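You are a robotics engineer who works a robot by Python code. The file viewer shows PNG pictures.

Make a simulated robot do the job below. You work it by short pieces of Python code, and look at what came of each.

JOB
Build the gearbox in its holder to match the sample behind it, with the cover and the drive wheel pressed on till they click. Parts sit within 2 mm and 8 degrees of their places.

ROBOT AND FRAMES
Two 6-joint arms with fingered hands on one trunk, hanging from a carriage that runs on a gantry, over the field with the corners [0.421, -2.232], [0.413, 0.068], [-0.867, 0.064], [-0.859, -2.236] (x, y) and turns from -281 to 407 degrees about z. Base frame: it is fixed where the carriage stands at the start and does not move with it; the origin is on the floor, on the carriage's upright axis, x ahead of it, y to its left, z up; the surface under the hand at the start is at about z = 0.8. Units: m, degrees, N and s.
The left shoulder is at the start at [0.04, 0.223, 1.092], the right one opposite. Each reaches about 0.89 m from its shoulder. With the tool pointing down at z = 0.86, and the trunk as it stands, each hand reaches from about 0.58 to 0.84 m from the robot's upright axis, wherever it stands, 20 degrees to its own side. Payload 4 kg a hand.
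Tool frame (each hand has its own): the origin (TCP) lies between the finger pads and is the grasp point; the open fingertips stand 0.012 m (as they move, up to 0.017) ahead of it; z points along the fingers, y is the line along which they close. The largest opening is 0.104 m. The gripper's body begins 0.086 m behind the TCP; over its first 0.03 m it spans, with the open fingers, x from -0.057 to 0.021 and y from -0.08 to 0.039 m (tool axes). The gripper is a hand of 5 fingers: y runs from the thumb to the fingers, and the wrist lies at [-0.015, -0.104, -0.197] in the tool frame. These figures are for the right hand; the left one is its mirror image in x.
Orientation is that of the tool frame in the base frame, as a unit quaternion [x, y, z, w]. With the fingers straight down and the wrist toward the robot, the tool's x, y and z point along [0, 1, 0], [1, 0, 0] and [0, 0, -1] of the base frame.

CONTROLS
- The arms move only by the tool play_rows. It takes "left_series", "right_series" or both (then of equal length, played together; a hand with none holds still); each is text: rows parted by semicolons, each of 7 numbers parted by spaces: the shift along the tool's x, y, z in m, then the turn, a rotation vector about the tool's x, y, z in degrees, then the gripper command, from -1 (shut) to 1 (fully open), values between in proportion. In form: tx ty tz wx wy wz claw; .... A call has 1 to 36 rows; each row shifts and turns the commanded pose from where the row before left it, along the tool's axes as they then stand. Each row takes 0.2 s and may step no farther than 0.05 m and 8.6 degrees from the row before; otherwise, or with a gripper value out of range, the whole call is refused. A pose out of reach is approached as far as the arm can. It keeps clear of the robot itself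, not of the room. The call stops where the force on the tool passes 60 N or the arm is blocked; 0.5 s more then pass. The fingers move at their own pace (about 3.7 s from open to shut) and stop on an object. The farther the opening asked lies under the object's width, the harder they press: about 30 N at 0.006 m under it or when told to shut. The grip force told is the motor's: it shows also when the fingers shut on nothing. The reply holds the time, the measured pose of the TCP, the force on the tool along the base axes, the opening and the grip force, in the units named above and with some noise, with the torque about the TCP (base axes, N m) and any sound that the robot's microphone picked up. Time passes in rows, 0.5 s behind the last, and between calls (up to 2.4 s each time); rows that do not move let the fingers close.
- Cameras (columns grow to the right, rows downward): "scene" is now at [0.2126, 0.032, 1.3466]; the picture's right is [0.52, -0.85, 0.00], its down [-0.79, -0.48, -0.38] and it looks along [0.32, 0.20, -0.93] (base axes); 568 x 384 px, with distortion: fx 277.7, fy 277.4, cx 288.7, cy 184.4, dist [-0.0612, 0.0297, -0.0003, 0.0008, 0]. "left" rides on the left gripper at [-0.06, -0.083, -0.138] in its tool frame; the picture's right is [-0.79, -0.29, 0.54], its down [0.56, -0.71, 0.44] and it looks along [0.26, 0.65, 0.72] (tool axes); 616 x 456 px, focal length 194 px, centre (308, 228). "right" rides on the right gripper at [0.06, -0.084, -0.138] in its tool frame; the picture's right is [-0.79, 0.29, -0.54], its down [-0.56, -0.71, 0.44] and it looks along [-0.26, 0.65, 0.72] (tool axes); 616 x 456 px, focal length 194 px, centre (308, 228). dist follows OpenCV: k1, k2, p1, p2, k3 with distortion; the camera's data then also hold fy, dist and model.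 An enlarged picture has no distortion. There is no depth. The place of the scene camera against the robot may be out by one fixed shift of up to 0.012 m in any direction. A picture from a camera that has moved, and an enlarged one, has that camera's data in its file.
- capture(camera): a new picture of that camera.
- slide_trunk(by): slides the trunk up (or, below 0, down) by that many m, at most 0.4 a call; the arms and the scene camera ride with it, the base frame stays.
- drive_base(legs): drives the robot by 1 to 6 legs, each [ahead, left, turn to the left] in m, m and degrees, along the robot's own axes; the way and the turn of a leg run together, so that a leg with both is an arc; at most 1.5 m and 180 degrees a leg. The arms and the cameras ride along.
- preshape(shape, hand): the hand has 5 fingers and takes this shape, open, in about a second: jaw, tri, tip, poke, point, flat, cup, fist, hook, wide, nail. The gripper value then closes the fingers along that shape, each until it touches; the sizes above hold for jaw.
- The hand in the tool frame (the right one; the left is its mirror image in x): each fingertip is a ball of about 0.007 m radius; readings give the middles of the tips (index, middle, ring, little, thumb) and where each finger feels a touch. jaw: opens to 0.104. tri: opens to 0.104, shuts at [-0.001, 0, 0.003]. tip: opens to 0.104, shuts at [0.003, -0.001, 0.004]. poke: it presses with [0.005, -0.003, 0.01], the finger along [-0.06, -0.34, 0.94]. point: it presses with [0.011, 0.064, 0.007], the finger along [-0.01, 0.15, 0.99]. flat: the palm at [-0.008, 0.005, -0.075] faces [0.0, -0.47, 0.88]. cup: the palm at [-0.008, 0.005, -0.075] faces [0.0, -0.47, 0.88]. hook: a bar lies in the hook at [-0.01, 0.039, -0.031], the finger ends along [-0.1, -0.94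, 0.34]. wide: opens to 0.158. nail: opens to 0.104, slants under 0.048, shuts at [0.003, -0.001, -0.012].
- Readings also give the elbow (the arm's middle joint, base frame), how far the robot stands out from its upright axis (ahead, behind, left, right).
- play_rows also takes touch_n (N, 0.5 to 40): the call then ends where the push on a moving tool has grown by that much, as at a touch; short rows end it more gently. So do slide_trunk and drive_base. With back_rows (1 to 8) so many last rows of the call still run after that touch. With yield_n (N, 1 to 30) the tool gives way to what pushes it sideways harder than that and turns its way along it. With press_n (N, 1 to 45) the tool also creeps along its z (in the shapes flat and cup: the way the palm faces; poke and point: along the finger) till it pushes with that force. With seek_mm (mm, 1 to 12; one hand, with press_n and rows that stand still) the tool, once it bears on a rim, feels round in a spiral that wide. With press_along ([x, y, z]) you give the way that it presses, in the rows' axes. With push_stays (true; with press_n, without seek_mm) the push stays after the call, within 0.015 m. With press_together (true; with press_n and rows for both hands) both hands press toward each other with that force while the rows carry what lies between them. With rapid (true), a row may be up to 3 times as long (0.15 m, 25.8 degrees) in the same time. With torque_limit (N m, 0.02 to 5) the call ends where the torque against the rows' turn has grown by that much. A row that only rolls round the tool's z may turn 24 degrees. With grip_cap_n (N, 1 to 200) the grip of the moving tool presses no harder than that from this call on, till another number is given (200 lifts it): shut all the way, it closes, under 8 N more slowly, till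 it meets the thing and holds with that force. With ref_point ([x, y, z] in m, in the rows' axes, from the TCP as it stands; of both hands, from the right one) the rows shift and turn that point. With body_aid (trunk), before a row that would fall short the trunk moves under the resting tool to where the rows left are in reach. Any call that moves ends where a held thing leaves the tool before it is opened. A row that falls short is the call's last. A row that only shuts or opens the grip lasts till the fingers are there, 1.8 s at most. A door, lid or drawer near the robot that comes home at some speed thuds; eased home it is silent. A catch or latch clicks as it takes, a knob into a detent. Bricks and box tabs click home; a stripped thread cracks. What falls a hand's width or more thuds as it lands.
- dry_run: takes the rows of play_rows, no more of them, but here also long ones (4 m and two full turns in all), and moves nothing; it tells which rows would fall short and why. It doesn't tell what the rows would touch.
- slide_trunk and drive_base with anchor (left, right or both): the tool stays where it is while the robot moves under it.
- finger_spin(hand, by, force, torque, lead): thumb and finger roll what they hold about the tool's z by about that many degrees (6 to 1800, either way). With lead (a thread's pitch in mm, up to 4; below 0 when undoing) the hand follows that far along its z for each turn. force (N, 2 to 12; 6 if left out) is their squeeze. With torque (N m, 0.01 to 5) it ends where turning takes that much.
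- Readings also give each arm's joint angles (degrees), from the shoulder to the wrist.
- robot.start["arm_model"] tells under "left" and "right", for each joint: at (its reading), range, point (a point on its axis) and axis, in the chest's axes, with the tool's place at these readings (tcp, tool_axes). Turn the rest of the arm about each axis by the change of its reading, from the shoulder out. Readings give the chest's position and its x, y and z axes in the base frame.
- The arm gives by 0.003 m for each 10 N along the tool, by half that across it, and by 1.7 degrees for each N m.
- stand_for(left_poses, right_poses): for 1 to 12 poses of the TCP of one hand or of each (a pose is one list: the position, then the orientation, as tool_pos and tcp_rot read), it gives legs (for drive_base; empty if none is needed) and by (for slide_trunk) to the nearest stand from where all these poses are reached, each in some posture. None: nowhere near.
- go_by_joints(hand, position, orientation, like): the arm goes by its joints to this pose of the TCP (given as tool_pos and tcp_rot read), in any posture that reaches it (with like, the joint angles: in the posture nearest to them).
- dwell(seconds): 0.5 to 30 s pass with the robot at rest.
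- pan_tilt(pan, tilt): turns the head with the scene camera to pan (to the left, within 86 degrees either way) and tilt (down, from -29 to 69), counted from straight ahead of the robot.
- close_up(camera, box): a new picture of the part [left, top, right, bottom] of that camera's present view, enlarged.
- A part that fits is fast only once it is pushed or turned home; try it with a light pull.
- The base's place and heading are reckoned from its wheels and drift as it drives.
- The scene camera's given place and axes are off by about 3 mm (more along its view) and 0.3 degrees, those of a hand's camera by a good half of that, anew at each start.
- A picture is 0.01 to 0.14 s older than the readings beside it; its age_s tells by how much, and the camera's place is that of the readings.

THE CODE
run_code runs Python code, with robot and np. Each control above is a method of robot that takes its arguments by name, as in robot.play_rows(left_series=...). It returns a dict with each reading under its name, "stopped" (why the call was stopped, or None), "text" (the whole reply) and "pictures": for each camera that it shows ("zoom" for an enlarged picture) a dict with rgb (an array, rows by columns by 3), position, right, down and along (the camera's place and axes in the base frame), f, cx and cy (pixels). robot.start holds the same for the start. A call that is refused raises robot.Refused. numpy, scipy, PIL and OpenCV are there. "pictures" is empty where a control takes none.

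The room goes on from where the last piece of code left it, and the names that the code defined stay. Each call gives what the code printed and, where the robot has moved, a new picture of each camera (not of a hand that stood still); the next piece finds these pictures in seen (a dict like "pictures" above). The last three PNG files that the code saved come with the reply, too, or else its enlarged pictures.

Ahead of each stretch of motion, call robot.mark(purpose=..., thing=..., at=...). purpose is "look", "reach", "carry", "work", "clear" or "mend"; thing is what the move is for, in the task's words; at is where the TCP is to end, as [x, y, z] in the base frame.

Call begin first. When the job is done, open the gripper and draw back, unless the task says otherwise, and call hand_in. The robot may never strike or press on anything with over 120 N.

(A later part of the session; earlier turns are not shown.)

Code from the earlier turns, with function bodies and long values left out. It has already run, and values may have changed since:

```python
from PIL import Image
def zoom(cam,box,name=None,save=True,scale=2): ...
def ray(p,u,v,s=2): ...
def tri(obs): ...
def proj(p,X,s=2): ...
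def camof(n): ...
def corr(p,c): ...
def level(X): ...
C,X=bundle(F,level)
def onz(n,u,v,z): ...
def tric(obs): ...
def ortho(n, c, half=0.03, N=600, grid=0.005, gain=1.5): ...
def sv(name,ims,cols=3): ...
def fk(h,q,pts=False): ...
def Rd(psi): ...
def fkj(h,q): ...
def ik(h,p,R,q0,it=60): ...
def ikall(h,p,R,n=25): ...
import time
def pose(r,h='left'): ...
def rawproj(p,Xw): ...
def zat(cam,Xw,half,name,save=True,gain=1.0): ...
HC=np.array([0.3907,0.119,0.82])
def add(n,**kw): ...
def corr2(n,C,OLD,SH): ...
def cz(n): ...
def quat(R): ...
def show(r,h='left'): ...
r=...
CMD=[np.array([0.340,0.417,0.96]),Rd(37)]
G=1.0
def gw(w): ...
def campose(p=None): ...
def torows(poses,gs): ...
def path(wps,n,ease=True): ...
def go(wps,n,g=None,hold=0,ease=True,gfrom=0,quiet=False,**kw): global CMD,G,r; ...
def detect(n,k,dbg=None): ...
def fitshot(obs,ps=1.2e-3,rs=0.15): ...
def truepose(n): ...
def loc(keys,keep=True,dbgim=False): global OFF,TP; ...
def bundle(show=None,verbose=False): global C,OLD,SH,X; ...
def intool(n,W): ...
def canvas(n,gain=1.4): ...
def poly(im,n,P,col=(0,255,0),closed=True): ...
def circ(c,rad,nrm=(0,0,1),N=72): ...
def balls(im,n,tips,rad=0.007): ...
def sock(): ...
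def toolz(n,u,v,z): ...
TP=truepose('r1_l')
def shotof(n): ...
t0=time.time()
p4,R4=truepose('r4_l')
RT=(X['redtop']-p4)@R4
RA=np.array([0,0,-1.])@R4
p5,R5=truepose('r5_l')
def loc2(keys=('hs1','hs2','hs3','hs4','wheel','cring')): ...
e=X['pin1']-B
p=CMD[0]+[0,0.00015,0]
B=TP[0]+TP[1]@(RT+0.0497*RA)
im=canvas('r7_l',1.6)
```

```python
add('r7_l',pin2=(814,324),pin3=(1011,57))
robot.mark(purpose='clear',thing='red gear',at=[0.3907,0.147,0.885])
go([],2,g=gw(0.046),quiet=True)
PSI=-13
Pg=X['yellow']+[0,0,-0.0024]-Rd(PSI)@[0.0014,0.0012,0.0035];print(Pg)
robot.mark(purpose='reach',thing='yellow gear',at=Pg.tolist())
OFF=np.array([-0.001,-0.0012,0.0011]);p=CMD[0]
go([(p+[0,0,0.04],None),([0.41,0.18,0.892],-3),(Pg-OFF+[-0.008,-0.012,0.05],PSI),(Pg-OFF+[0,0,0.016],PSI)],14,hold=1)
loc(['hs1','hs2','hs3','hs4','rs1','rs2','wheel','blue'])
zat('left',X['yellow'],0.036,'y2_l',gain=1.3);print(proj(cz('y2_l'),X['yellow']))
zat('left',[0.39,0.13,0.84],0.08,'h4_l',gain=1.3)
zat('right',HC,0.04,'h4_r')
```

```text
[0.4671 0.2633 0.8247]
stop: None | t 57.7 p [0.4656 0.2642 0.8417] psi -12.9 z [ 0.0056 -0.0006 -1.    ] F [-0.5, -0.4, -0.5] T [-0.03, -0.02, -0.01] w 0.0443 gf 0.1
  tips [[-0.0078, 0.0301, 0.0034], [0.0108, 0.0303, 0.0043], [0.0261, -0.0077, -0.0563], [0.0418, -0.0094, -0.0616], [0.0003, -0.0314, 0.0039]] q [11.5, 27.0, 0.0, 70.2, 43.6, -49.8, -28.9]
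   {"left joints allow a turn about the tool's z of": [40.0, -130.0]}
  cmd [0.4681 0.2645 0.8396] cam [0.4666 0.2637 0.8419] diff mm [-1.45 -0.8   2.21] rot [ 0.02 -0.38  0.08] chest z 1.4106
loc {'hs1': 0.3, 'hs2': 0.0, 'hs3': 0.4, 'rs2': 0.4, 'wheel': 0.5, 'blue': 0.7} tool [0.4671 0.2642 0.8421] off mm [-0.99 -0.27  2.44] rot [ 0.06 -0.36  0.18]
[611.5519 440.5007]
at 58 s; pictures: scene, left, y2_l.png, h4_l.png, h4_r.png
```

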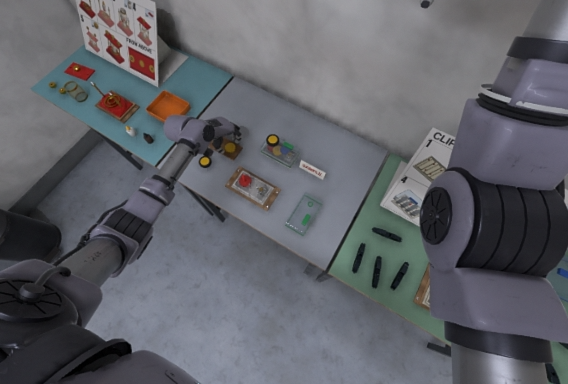

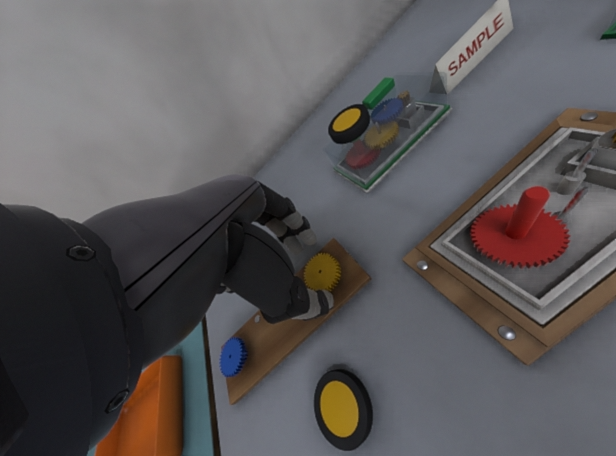

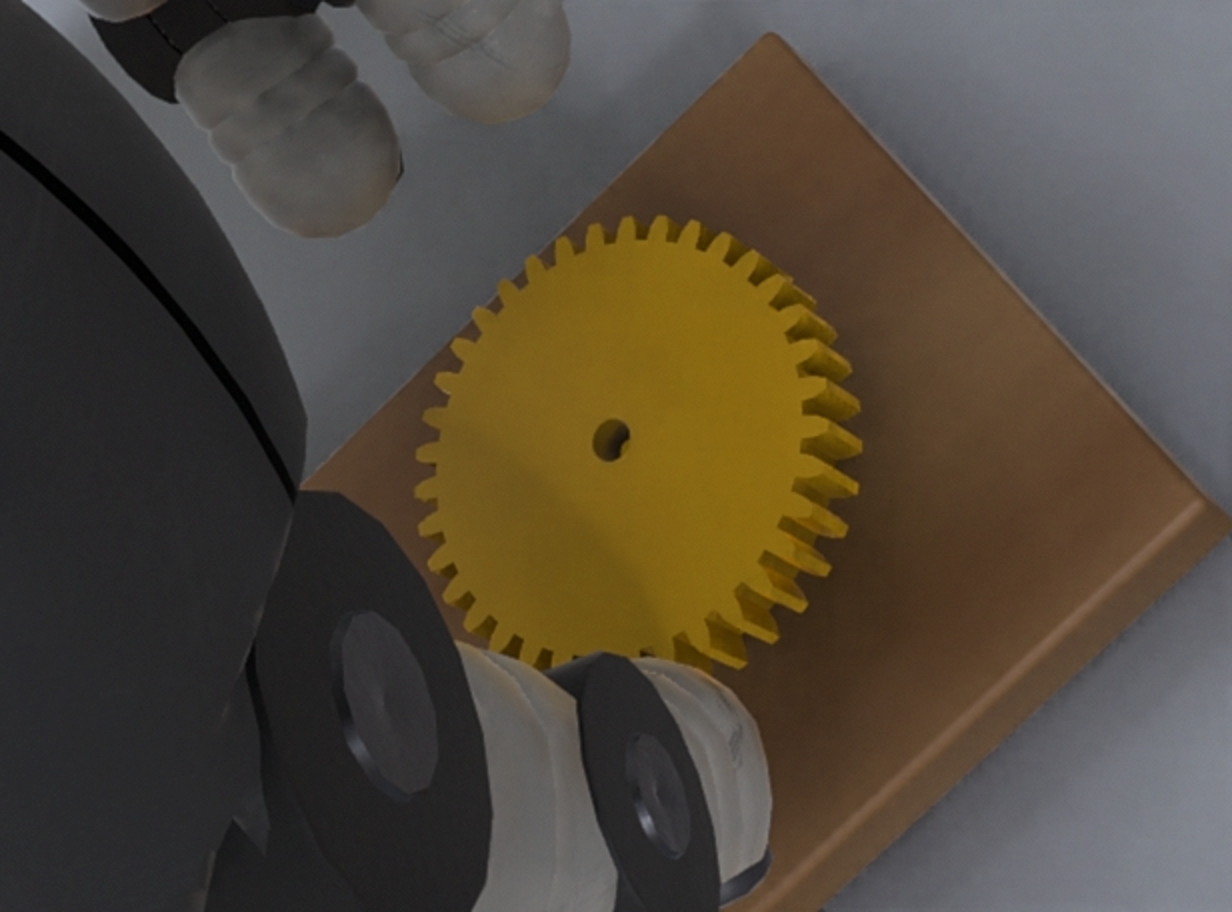

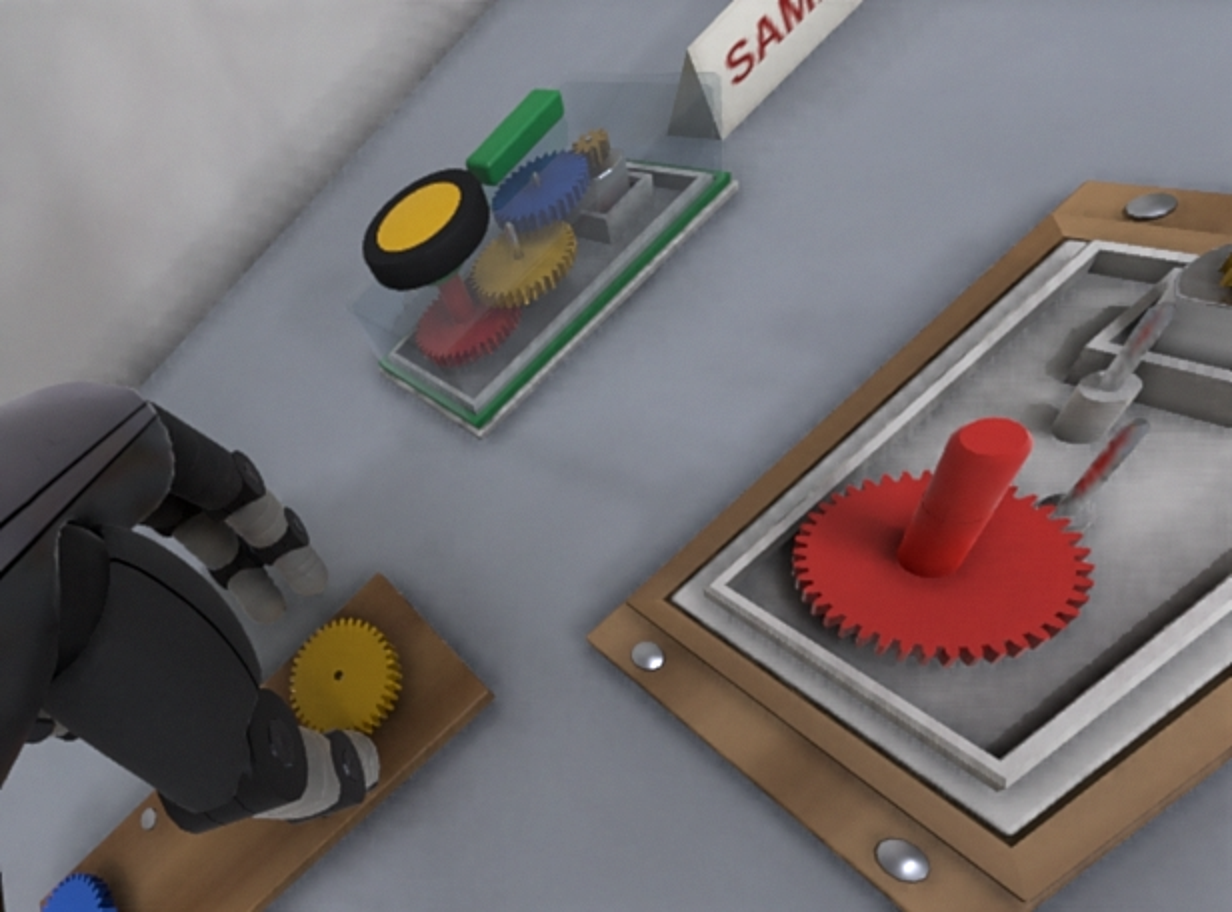

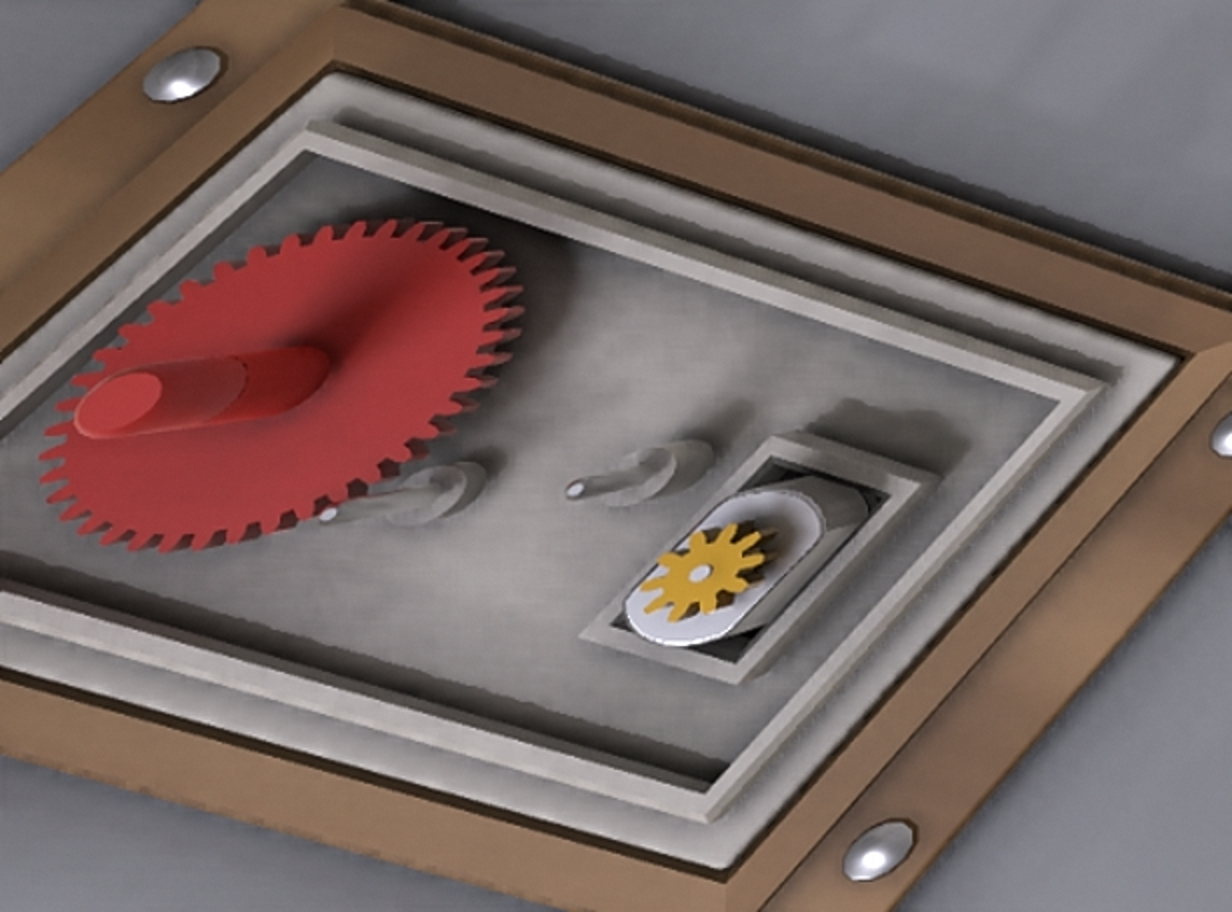

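```python
add('y2_l',yellow=(611,440.5))
add('h4_l',redin=(993,438))
add('h4_r',hs1=(184,74),hs4=(879,850),pin2=(327,513),pin3=(575,489),wi1=(302,150),wi3=(702,795),wi4=(1058,401),motin=(701,572),redin=(120,402))
go([(Pg-OFF,None)],4,quiet=True)
go([],4,g=-1,grip_cap_n=9)
loc(['hs1','hs2','hs3','hs4','rs1','rs2','wheel','blue'])
zat('left',X['yellow'],0.033,'y3_l',gain=1.3);print(proj(cz('y3_l'),X['yellow']),intool('y3_l',X['yellow']))
```

```text
stop: None | t 60.7 p [0.4678 0.2632 0.8239] psi -12.9 z [ 0.0056 -0.0006 -1.    ] F [0.4, -0.1, 1.1] T [0.0, 0.03, 0.03] w 0.0273 gf 8.9
  tips [[-0.0076, 0.0209, 0.0038], [0.0097, 0.0217, 0.0043], [0.0269, -0.0052, -0.0641], [0.042, -0.0092, -0.0678], [0.0005, -0.0222, 0.0032]] q [12.7, 25.9, 0.0, 66.1, 44.3, -47.7, -31.8]
   {'left_mean force': [0.06, -0.05, 0.05], 'left_touch': [[-0.0065, 0.0165, 0.0048], [0.0093, 0.0168, 0.0044], None, None, [0.001, -0.0153, 0.0023]], 'right_mean force': [0.03, -0.05, 0.02], "left joints allow a turn about the tool's z of": [40.0, -130.0]}
  cmd [0.4681 0.2636 0.8223] cam [0.4663 0.263  0.8242] diff mm [-1.76 -0.58  1.94] rot [-0.1  -0.31  0.13] chest z 1.4106
loc {'hs1': 0.5, 'hs2': 0.0, 'hs3': 0.4, 'rs2': 0.2, 'wheel': 0.6, 'blue': 0.6} tool [0.467  0.2636 0.8251] off mm [-1.06  0.06  2.81] rot [ 0.05 -0.33  0.14]
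[617.715  448.8638] [0.0011 0.0013 0.0015]
at 61 s; pictures: scene, left, y3_l.png
```

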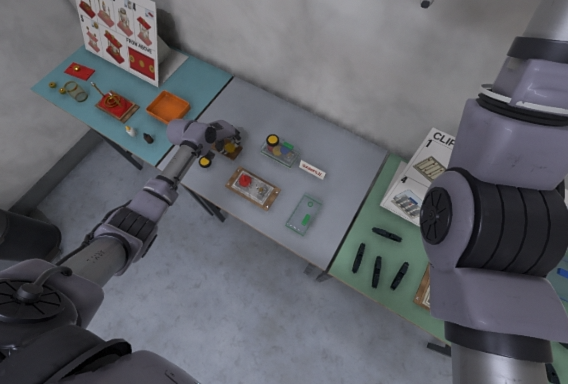

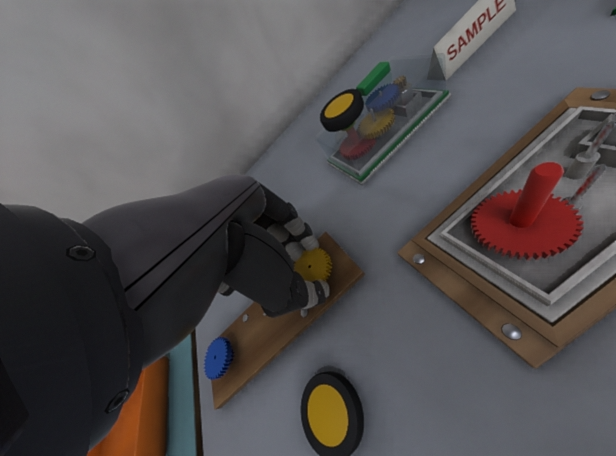

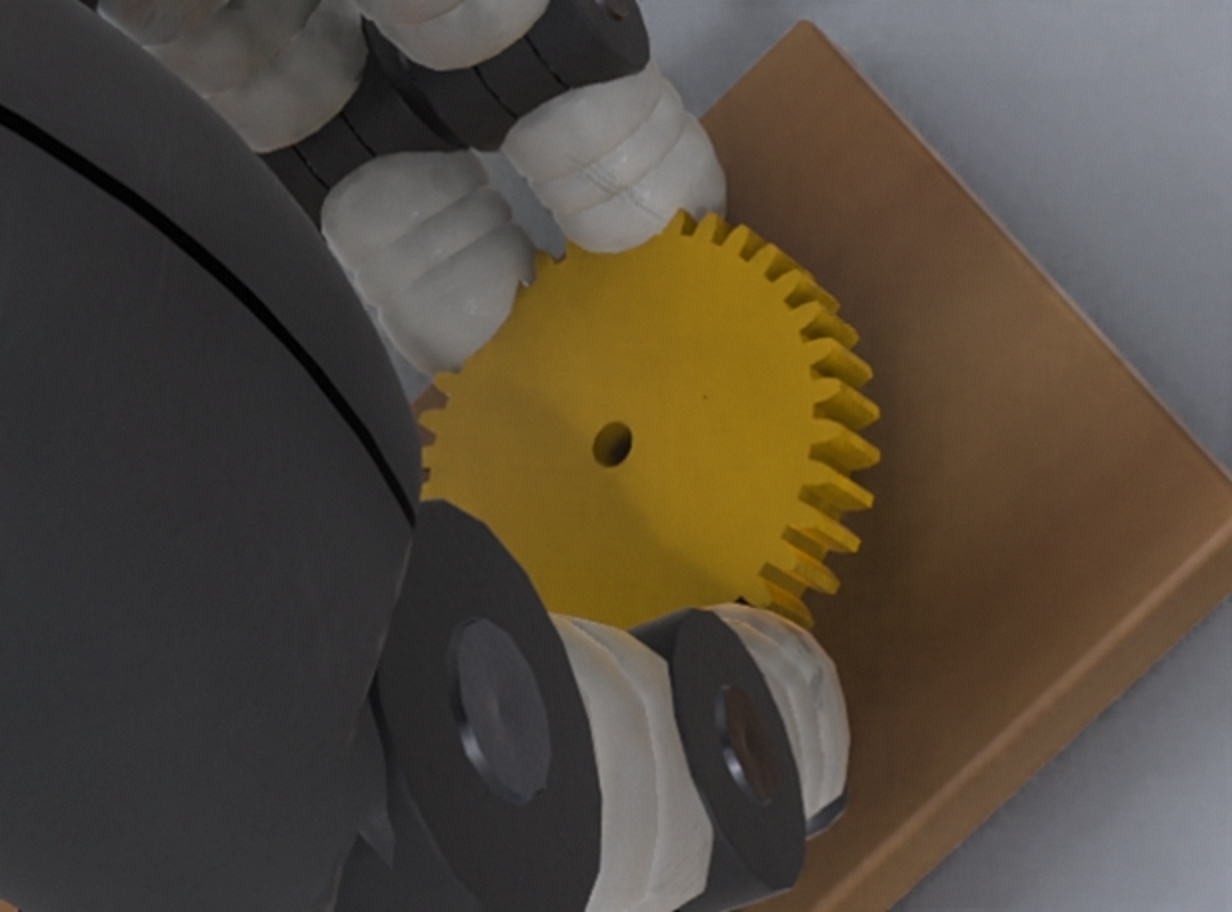

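```python
YT=toolz('y3_l',612.5,444,0.0015);YA=np.array([0,0,-1.])@TP[1];print(YT,YA)
Pt=X['pin2']+[0,0,0.004]-Rd(PSI)@(YT+[0,0,0.016]);OFF=np.array([-0.0003,-0.0002,0.0017])
robot.mark(purpose='carry',thing='yellow gear',at=[Pt[0],Pt[1],0.835])
p=CMD[0]
go([(p+[0,0,0.012],None),(p+[0,0,0.028],None),([0.452,0.235,0.888],None),([0.392,0.135,0.899],None),(Pt-OFF+[0,0,0.012],None),(Pt-OFF,None)],18,hold=2)
loc(['hs1','hs2','hs3','hs4','rs1','wheel','cring'])
zat('left',TP[0]+[0,-0.008,-0.008],0.042,'y4_l',gain=1.4)
print(proj(cz('y4_l'),TP[0]+TP[1]@YT),[proj(cz('y4_l'),X[k]) for k in ('pin3','motin')])
zat('scene',TP[0]+[0,0,-0.015],0.036,'y4_s',gain=1.3);zat('right',TP[0]+[0,0,-0.015],0.036,'y4_r',gain=1.3)
```

```text
[0.0014 0.0019 0.0015] [-0.0022 -0.0054  1.    ]
stop: None | t 64.8 p [0.381  0.1209 0.8692] psi -12.9 z [ 0.0056 -0.0006 -1.    ] F [-0.4, 0.1, -0.3] T [-0.01, -0.04, 0.02] w 0.0271 gf 9.5
  tips [[-0.0076, 0.0209, 0.0038], [0.0097, 0.0217, 0.0043], [0.0264, -0.0041, -0.0658], [0.0433, -0.0085, -0.0707], [0.0005, -0.0222, 0.0032]] q [-9.0, 13.7, 0.0, 104.0, 20.4, -57.9, -11.3]
   {'left_mean force': [0.34, -0.71, -0.11], 'left_touch': [[-0.0061, 0.0172, 0.0036], [0.0089, 0.0168, 0.0036], None, None, [0.0004, -0.0161, 0.0027]], 'right_mean force': [-0.33, 0.08, -0.06], "left joints allow a turn about the tool's z of": [110.0, -160.0]}
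  cmd [0.3823 0.1225 0.8674] cam [0.3807 0.1211 0.8679] diff mm [-1.67 -1.4   0.46] rot [-0.04 -0.41  0.14] chest z 1.4106
loc {'hs2': 0.5, 'hs3': 0.4, 'hs4': 0.5, 'wheel': 0.4} tool [0.3814 0.1214 0.868 ] off mm [-0.96 -1.08  0.61] rot [ 0.08 -0.43  0.16]
[492.0114 475.4645] [array([688.859 , 319.2517]), array([876.2619, 225.4284])]
at 65 s; pictures: scene, left, y4_l.png, y4_s.png, y4_r.png
```

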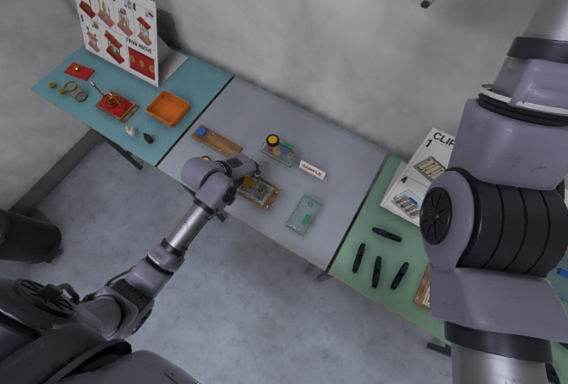

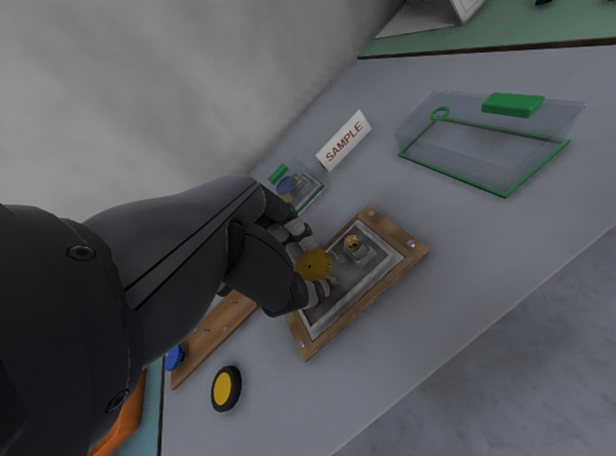

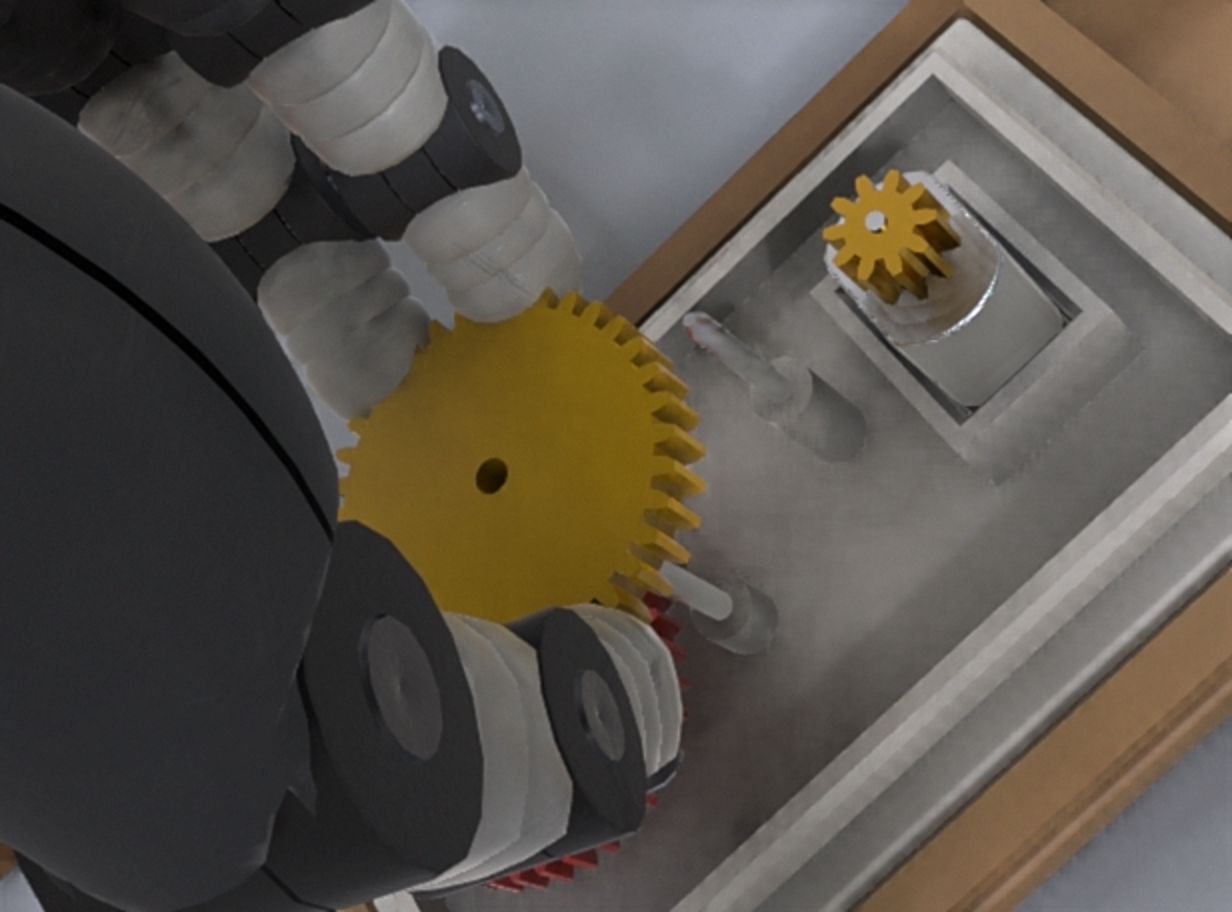

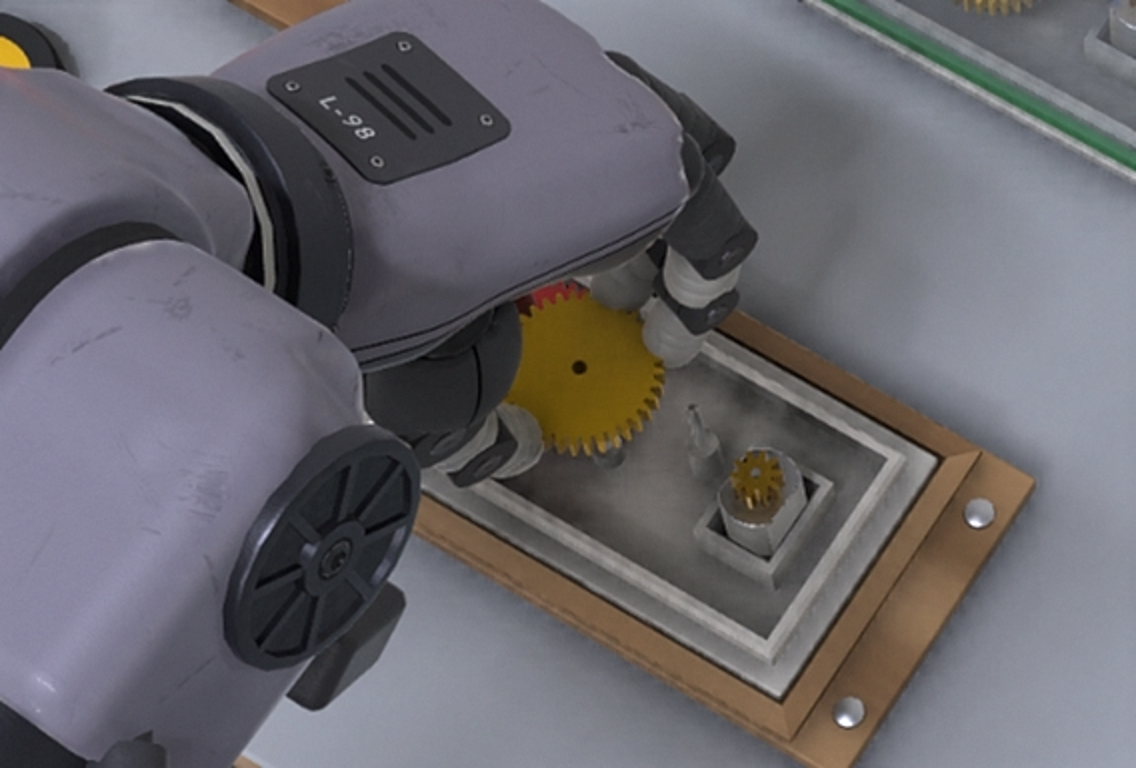

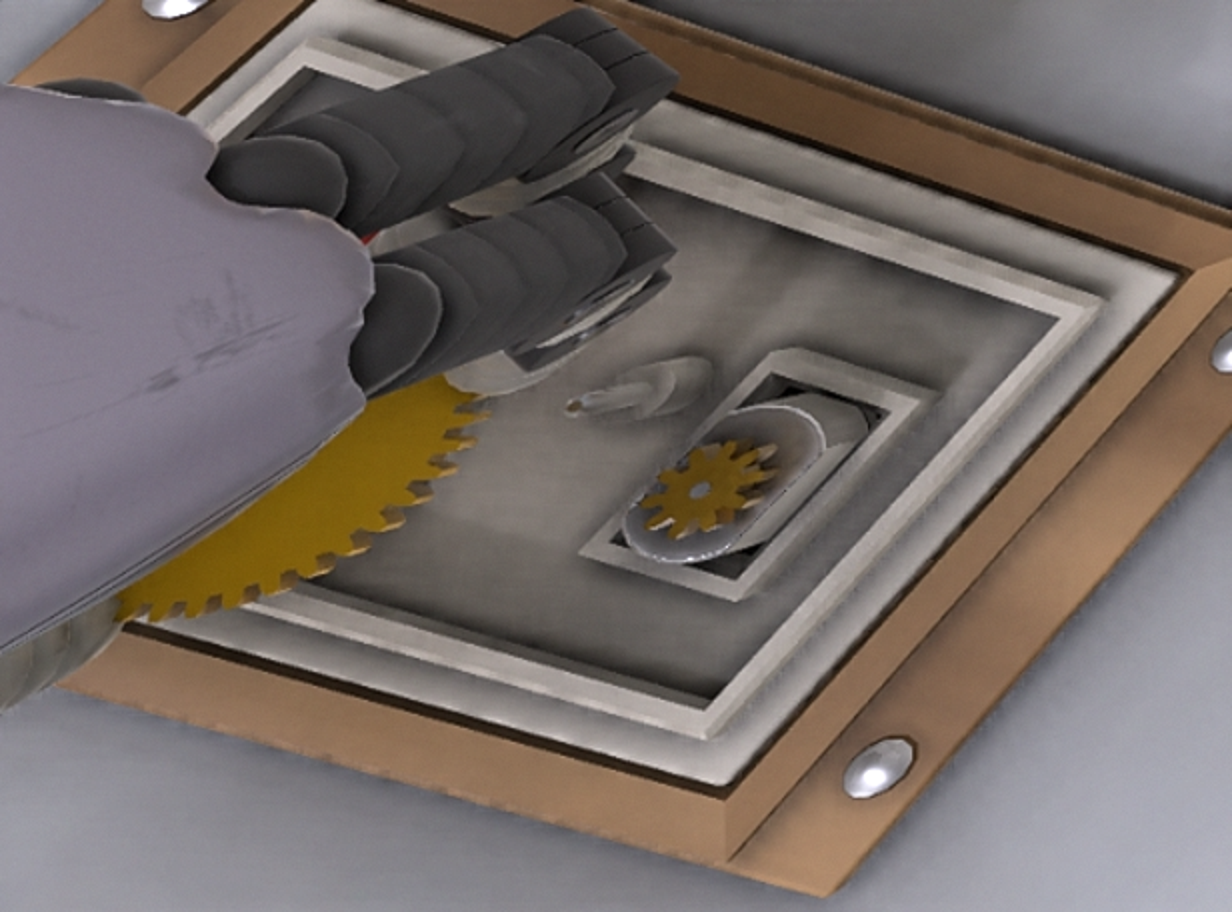

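```python
add('y4_l',pin3=(690,319),motin=(875,220.5),wi4=(932,73))
add('y4_r',pin3=(574,405),wi1=(304,66),wi3=(703,711),wi4=(1058,317),hs4=(880,767),motin=(700,489))
add('y4_s',hs3=(980,513),hs4=(849,712),motin=(755,472),pin3=(692,406),wi3=(767,640),wi4=(888,459))
bundle(['blue','yellow','wheel','hs3','hs4','pin1','pin2','pin3','motin','redin'])
YZ=intool('y3_l',X['yellow'])[2];YT=toolz('y4_l',492,475.5,YZ);YA=np.array([0,0,-1.])@truepose('y3_l')[1]
p_,R_=truepose('y4_l');T=p_+R_@YT;print(YT,T,onz('y4_s',579.5,367,T[2]))
ims=[]
for n in ('y4_l','y4_r'):
    im=canvas(n,1.7)
    for dz,col in ((0,(0,255,0)),(0.006,(0,255,255))): poly(im,n,circ(p_+R_@(YT+dz*YA),0.019,R_@YA),col)
    Image.fromarray(im[150:750,50:850]).resize((1200,900),Image.BICUBIC).save(n+'o.png')
B=p_+R_@(YT+0.016*YA);print((X['pin2']-B)*1000)
```

```text
scene [-5.9917 -1.1687 -1.5232] [ 0.1413  0.2137 -0.0222]
left [ 1.0455 -0.2114 -2.9396] [-0.211  -0.0097  0.0056]
right [0.6304 0.4859 0.2069] [-0.0266  0.0805  0.0456]
old [-0.0004 -0.0002 -0.0003] cost 105.91350601500056
blue [0.4678 0.3924 0.8256] [0.5, 0.4, 0.7, 0.2, 0.9, 0.4, 0.4, 0.6, 0.4]
yellow [0.4684 0.2644 0.8234] [0.9, 0.8, 0.5, 0.1, 0.7, 0.5, 0.1, 0.5, 1.9, 0.3]
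wheel [0.3825 0.3136 0.8123] [0.7, 1.6, 0.5, 1.4, 1.8, 2.8, 0.3, 2.1, 0.3, 0.7, 0.3, 0.4, 0.5, 0.4, 0.6, 0.3, 0.3, 0.5, 0.6]
hs3 [0.4185 0.0402 0.8073] [0.7, 0.3, 1.1, 1.0, 0.6, 0.7, 1.2, 0.7, 1.1, 0.3, 0.5, 0.3, 0.5, 0.5]
hs4 [0.3606 0.0398 0.8072] [1.5, 0.5, 2.0, 1.9, 0.2, 0.8, 1.2, 1.2, 1.4, 0.6, 1.9, 0.3, 1.1, 0.9, 1.0]
pin1 [0.3918 0.1479 0.8474] [0.4, 1.2, 0.9, 0.6, 0.8, 1.0]
pin2 [0.3839 0.1232 0.8474] [0.9, 1.3, 0.9, 0.8, 0.9, 0.9, 0.3, 2.0, 1.2, 0.8, 1.7]
pin3 [0.3938 0.1014 0.8474] [0.5, 0.7, 1.7, 0.2, 1.6, 0.5, 1.2, 2.9, 0.5, 0.6, 0.9, 1.1, 2.2, 1.9]
motin [0.389  0.0809 0.8441] [0.7, 1.3, 2.4, 0.9, 1.9, 0.6, 1.8, 1.1]
redin [0.3916 0.1477 0.8678] [0.0, 0.0]
[0.0015 0.0019 0.0016] [0.3833 0.1224 0.8664] [0.3835 0.1226 0.8664]
[ 0.6207  0.7951 -2.9458]
at 65 s; pictures: y4_lo.png, y4_ro.png
```

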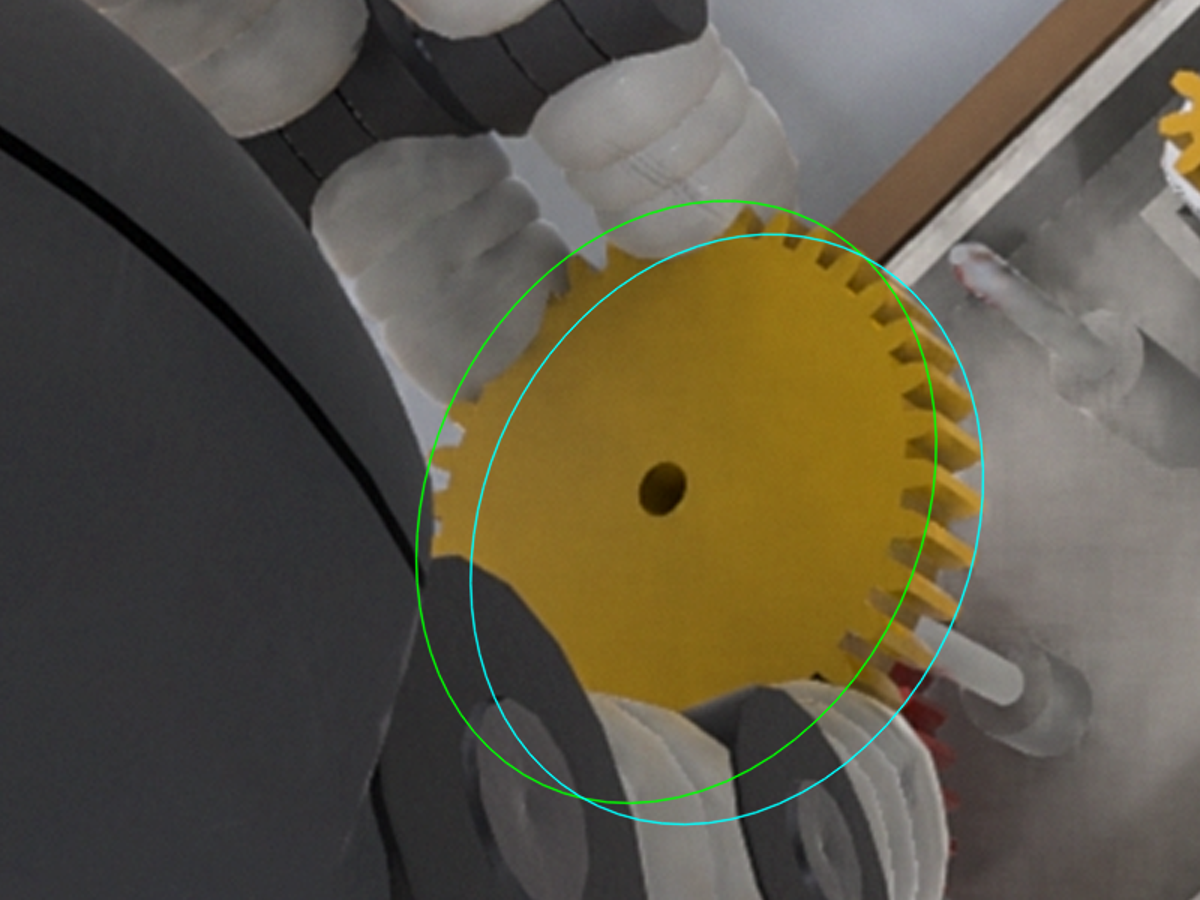

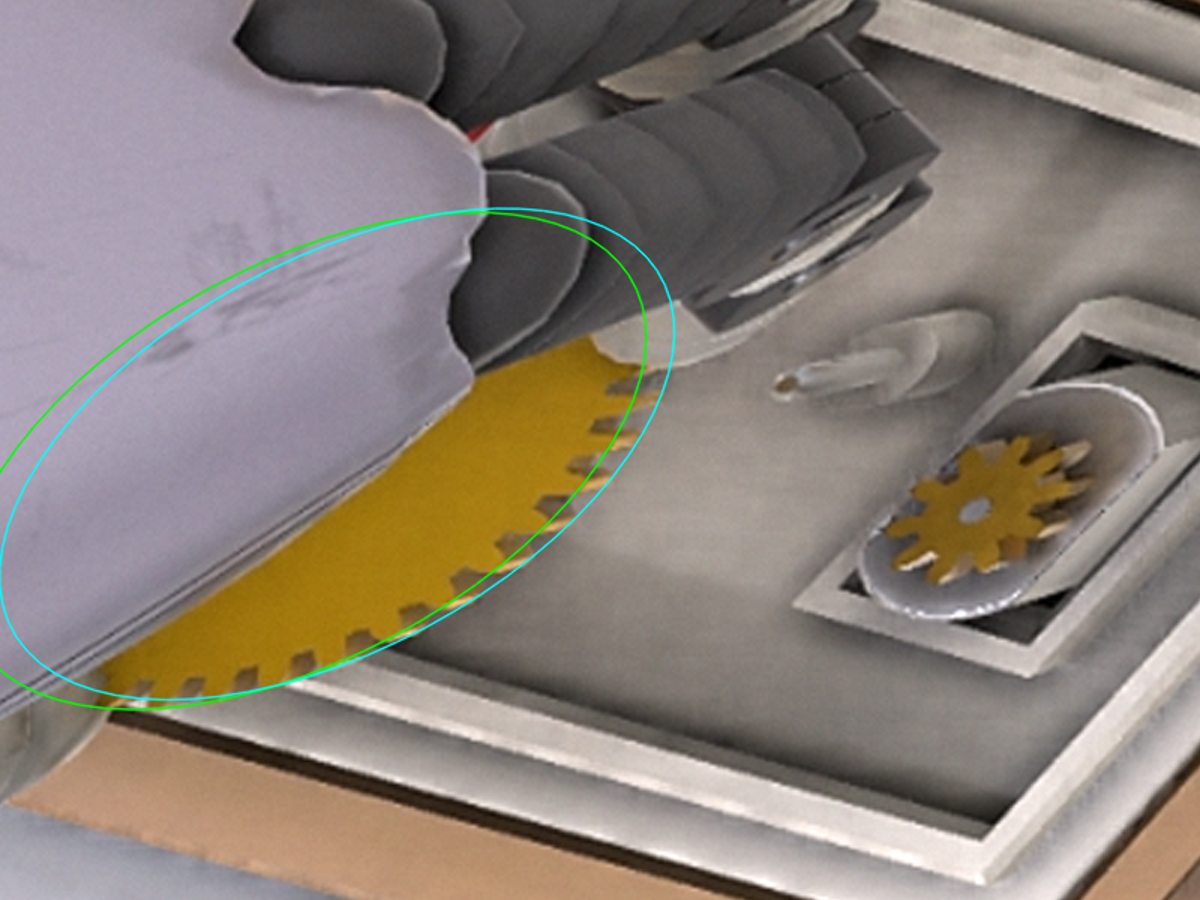

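```python
def sync(zoff):
    # after an early stop the commanded height is where the tool got
    if r['stopped']: CMD[0][2]=TP[0][2]-zoff
p=CMD[0]+[0.0009,0.0008,0]
go([(p-[0,0,0.002],None)],2,quiet=True)
loc2();B=TP[0]+TP[1]@(YT+0.016*YA+[0,-0.0004,0]);e=X['pin2']-B;print(e*1000);zo=OFF[2]
if np.hypot(*e[:2])<0.0007:
    p=CMD[0]+[e[0],e[1],0]
    go([(p-[0,0,0.001],None),(p+[-0.0002,0,e[2]-0.0302],None)],13,hold=1,touch_n=3)
    loc2();sync(zo+0.0004)
    zat('left',TP[0]+[0,-0.008,-0.005],0.042,'y5_l',gain=1.5);T=TP[0]+TP[1]@YT;print(T,proj(cz('y5_l'),T))
```

```text
loc {'hs2': 0.5, 'hs3': 0.7, 'hs4': 0.1, 'wheel': 0.6, 'cring': 0.5} tool [0.3823 0.1231 0.8656] off mm [-0.93 -0.16  0.2 ] rot [-0.01 -0.34  0.16]
[-0.1904 -1.0189 -0.5957]
at 66 s; pictures: scene, 366_zoom.png, 368_zoom.png, 370_zoom.png
```

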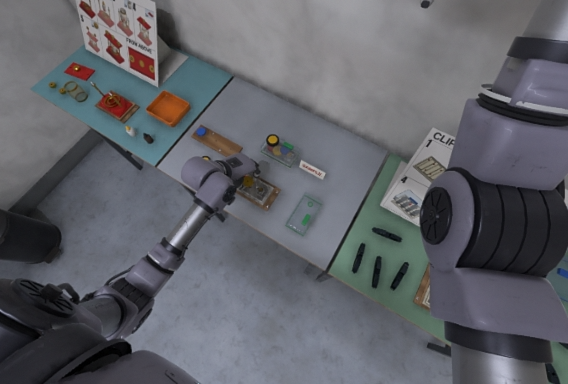

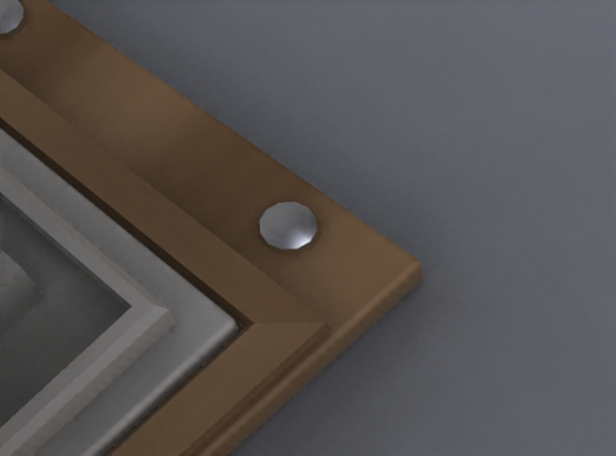

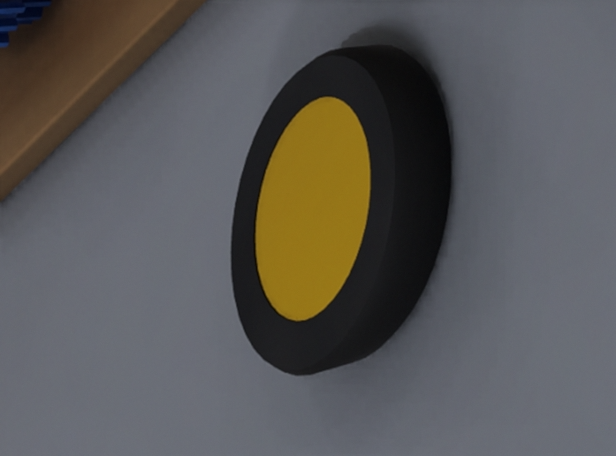

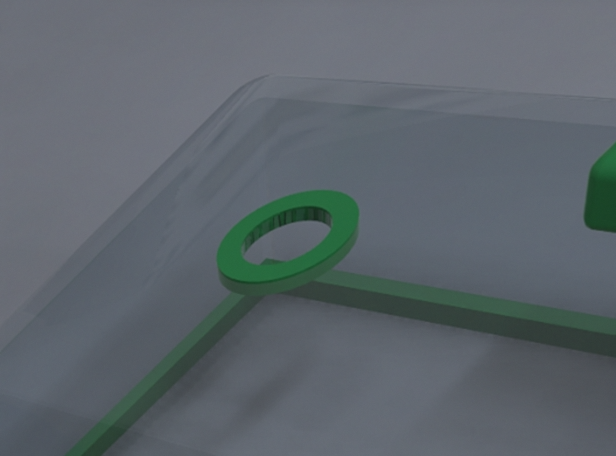

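```python
loc2();B=TP[0]+TP[1]@(YT+0.016*YA+[0,-0.0004,0]);e=X['pin2']-B;print(e*1000);show(r)
zat('left',TP[0]+[0,-0.008,-0.008],0.042,'y5_l',gain=1.4)
print(proj(cz('y5_l'),TP[0]+TP[1]@YT),[proj(cz('y5_l'),X[k]) for k in ('pin3','motin')])
```

```text
loc {'hs2': 0.5, 'hs3': 0.7, 'hs4': 0.1, 'wheel': 0.6, 'cring': 0.5} tool [0.3823 0.1231 0.8656] off mm [-0.93 -0.16  0.21] rot [-0.01 -0.35  0.16]
[-0.1883 -1.0218 -0.6011]
stop: None | t 65.6 p [0.3814 0.1235 0.8654] psi -12.9 z [ 0.0056 -0.0006 -1.    ] F [0.0, 0.1, 0.3] T [-0.01, -0.02, 0.0] w 0.0271 gf 9.7
  tips [[-0.0076, 0.0209, 0.0038], [0.0097, 0.0217, 0.0043], [0.0264, -0.0041, -0.0658], [0.0433, -0.0085, -0.0707], [0.0005, -0.0222, 0.0032]] q [-8.8, 13.9, 0.0, 103.3, 20.7, -57.5, -11.5]
   {'left_touch': [[-0.0058, 0.0171, 0.0042], [0.009, 0.017, 0.0037], None, None, [0.001, -0.0162, 0.0028]], "left joints allow a turn about the tool's z of": [110.0, -160.0]}
[483.6248 475.2172] [array([686.366 , 307.8242]), array([873.4202, 209.8005])]
at 66 s; pictures: y5_l.png
```

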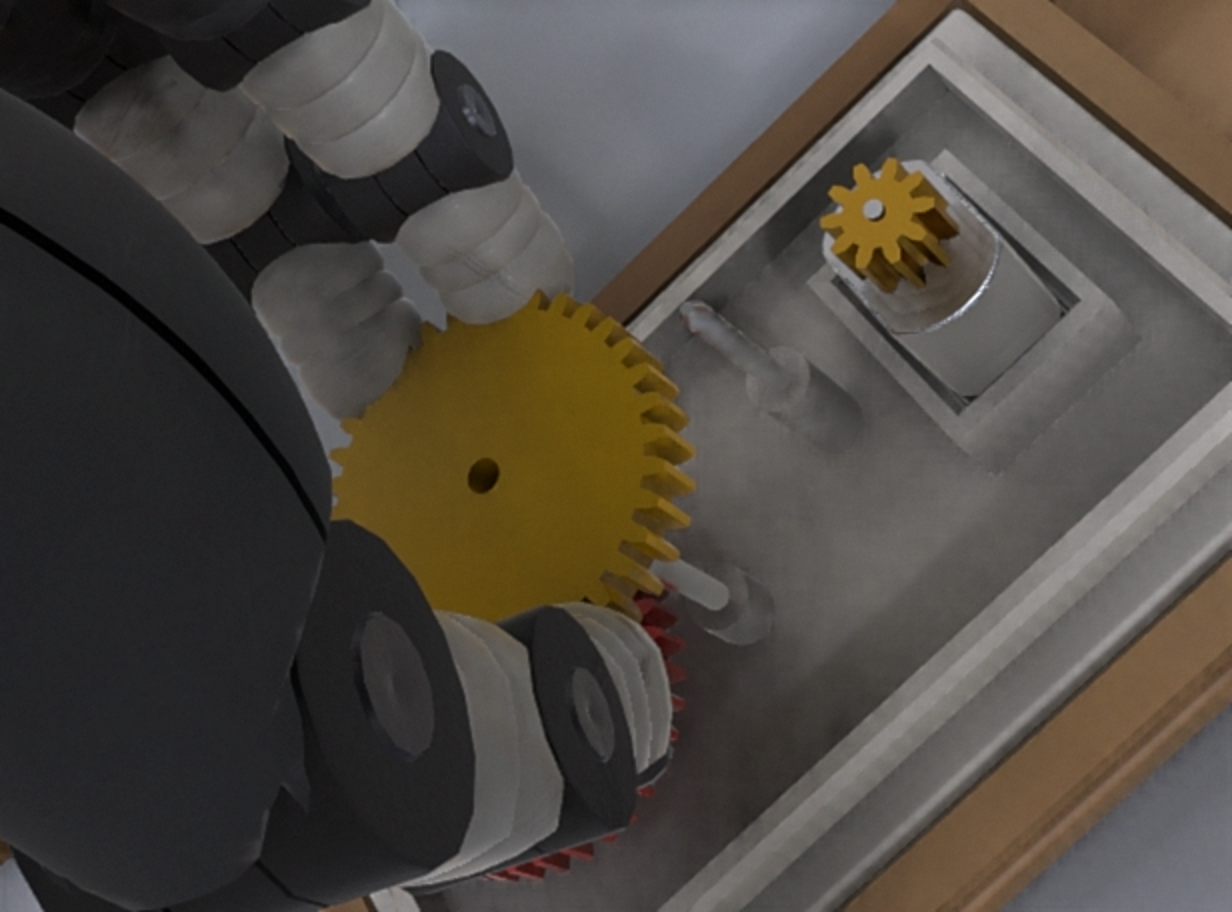

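```python
zo=OFF[2];p=CMD[0]+[-0.0002,-0.00075,0]
poses=[(p+[0,0,-d],CMD[1]) for d in (0,0.0003,0.001,0.002,0.0035,0.006,0.009,0.013,0.017,0.020,0.023,0.025,0.027,0.029,0.0305,0.0312,0.0312)]
def play(poses,g=None,**kw):
    global r,CMD,G
    G=G if g is None else g
    r=robot.play_rows(left_series=torows(poses,[G]*len(poses)),**kw);CMD=[poses[-1][0].copy(),poses[-1][1].copy()];show(r)
play(poses,touch_n=3)
loc2();sync(zo+0.0004)
zat('left',TP[0]+[0,-0.008,-0.005],0.042,'y6_l',gain=1.5);T=TP[0]+TP[1]@YT;print(T,proj(cz('y6_l'),T))
```

```text
stop: None | t 69.1 p [0.3825 0.1213 0.8347] psi -12.9 z [ 0.0056 -0.0006 -1.    ] F [0.5, -0.5, 0.2] T [-0.02, 0.0, 0.02] w 0.0278 gf 9.2
  tips [[-0.0076, 0.0209, 0.0038], [0.0091, 0.0215, 0.0036], [0.0264, -0.0041, -0.0658], [0.0434, -0.0068, -0.0705], [0.0005, -0.0222, 0.0032]] q [-8.0, 12.3, 0.0, 97.4, 20.7, -52.9, -14.2]
   {'left_touch': [[-0.006, 0.0156, 0.0036], [0.0088, 0.0158, 0.0039], None, None, [0.0008, -0.0167, 0.0027]], "left joints allow a turn about the tool's z of": [150.0, -180.0]}
loc {'hs2': 0.7, 'hs3': 0.5, 'hs4': 0.1, 'wheel': 0.5, 'cring': 0.5} tool [0.383  0.1217 0.8354] off mm [ 0.01 -0.82  1.17] rot [-0.   -0.34  0.14]
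[0.3853 0.1227 0.8338] [507.272  489.7964]
at 69 s; pictures: scene, left, y6_l.png
```

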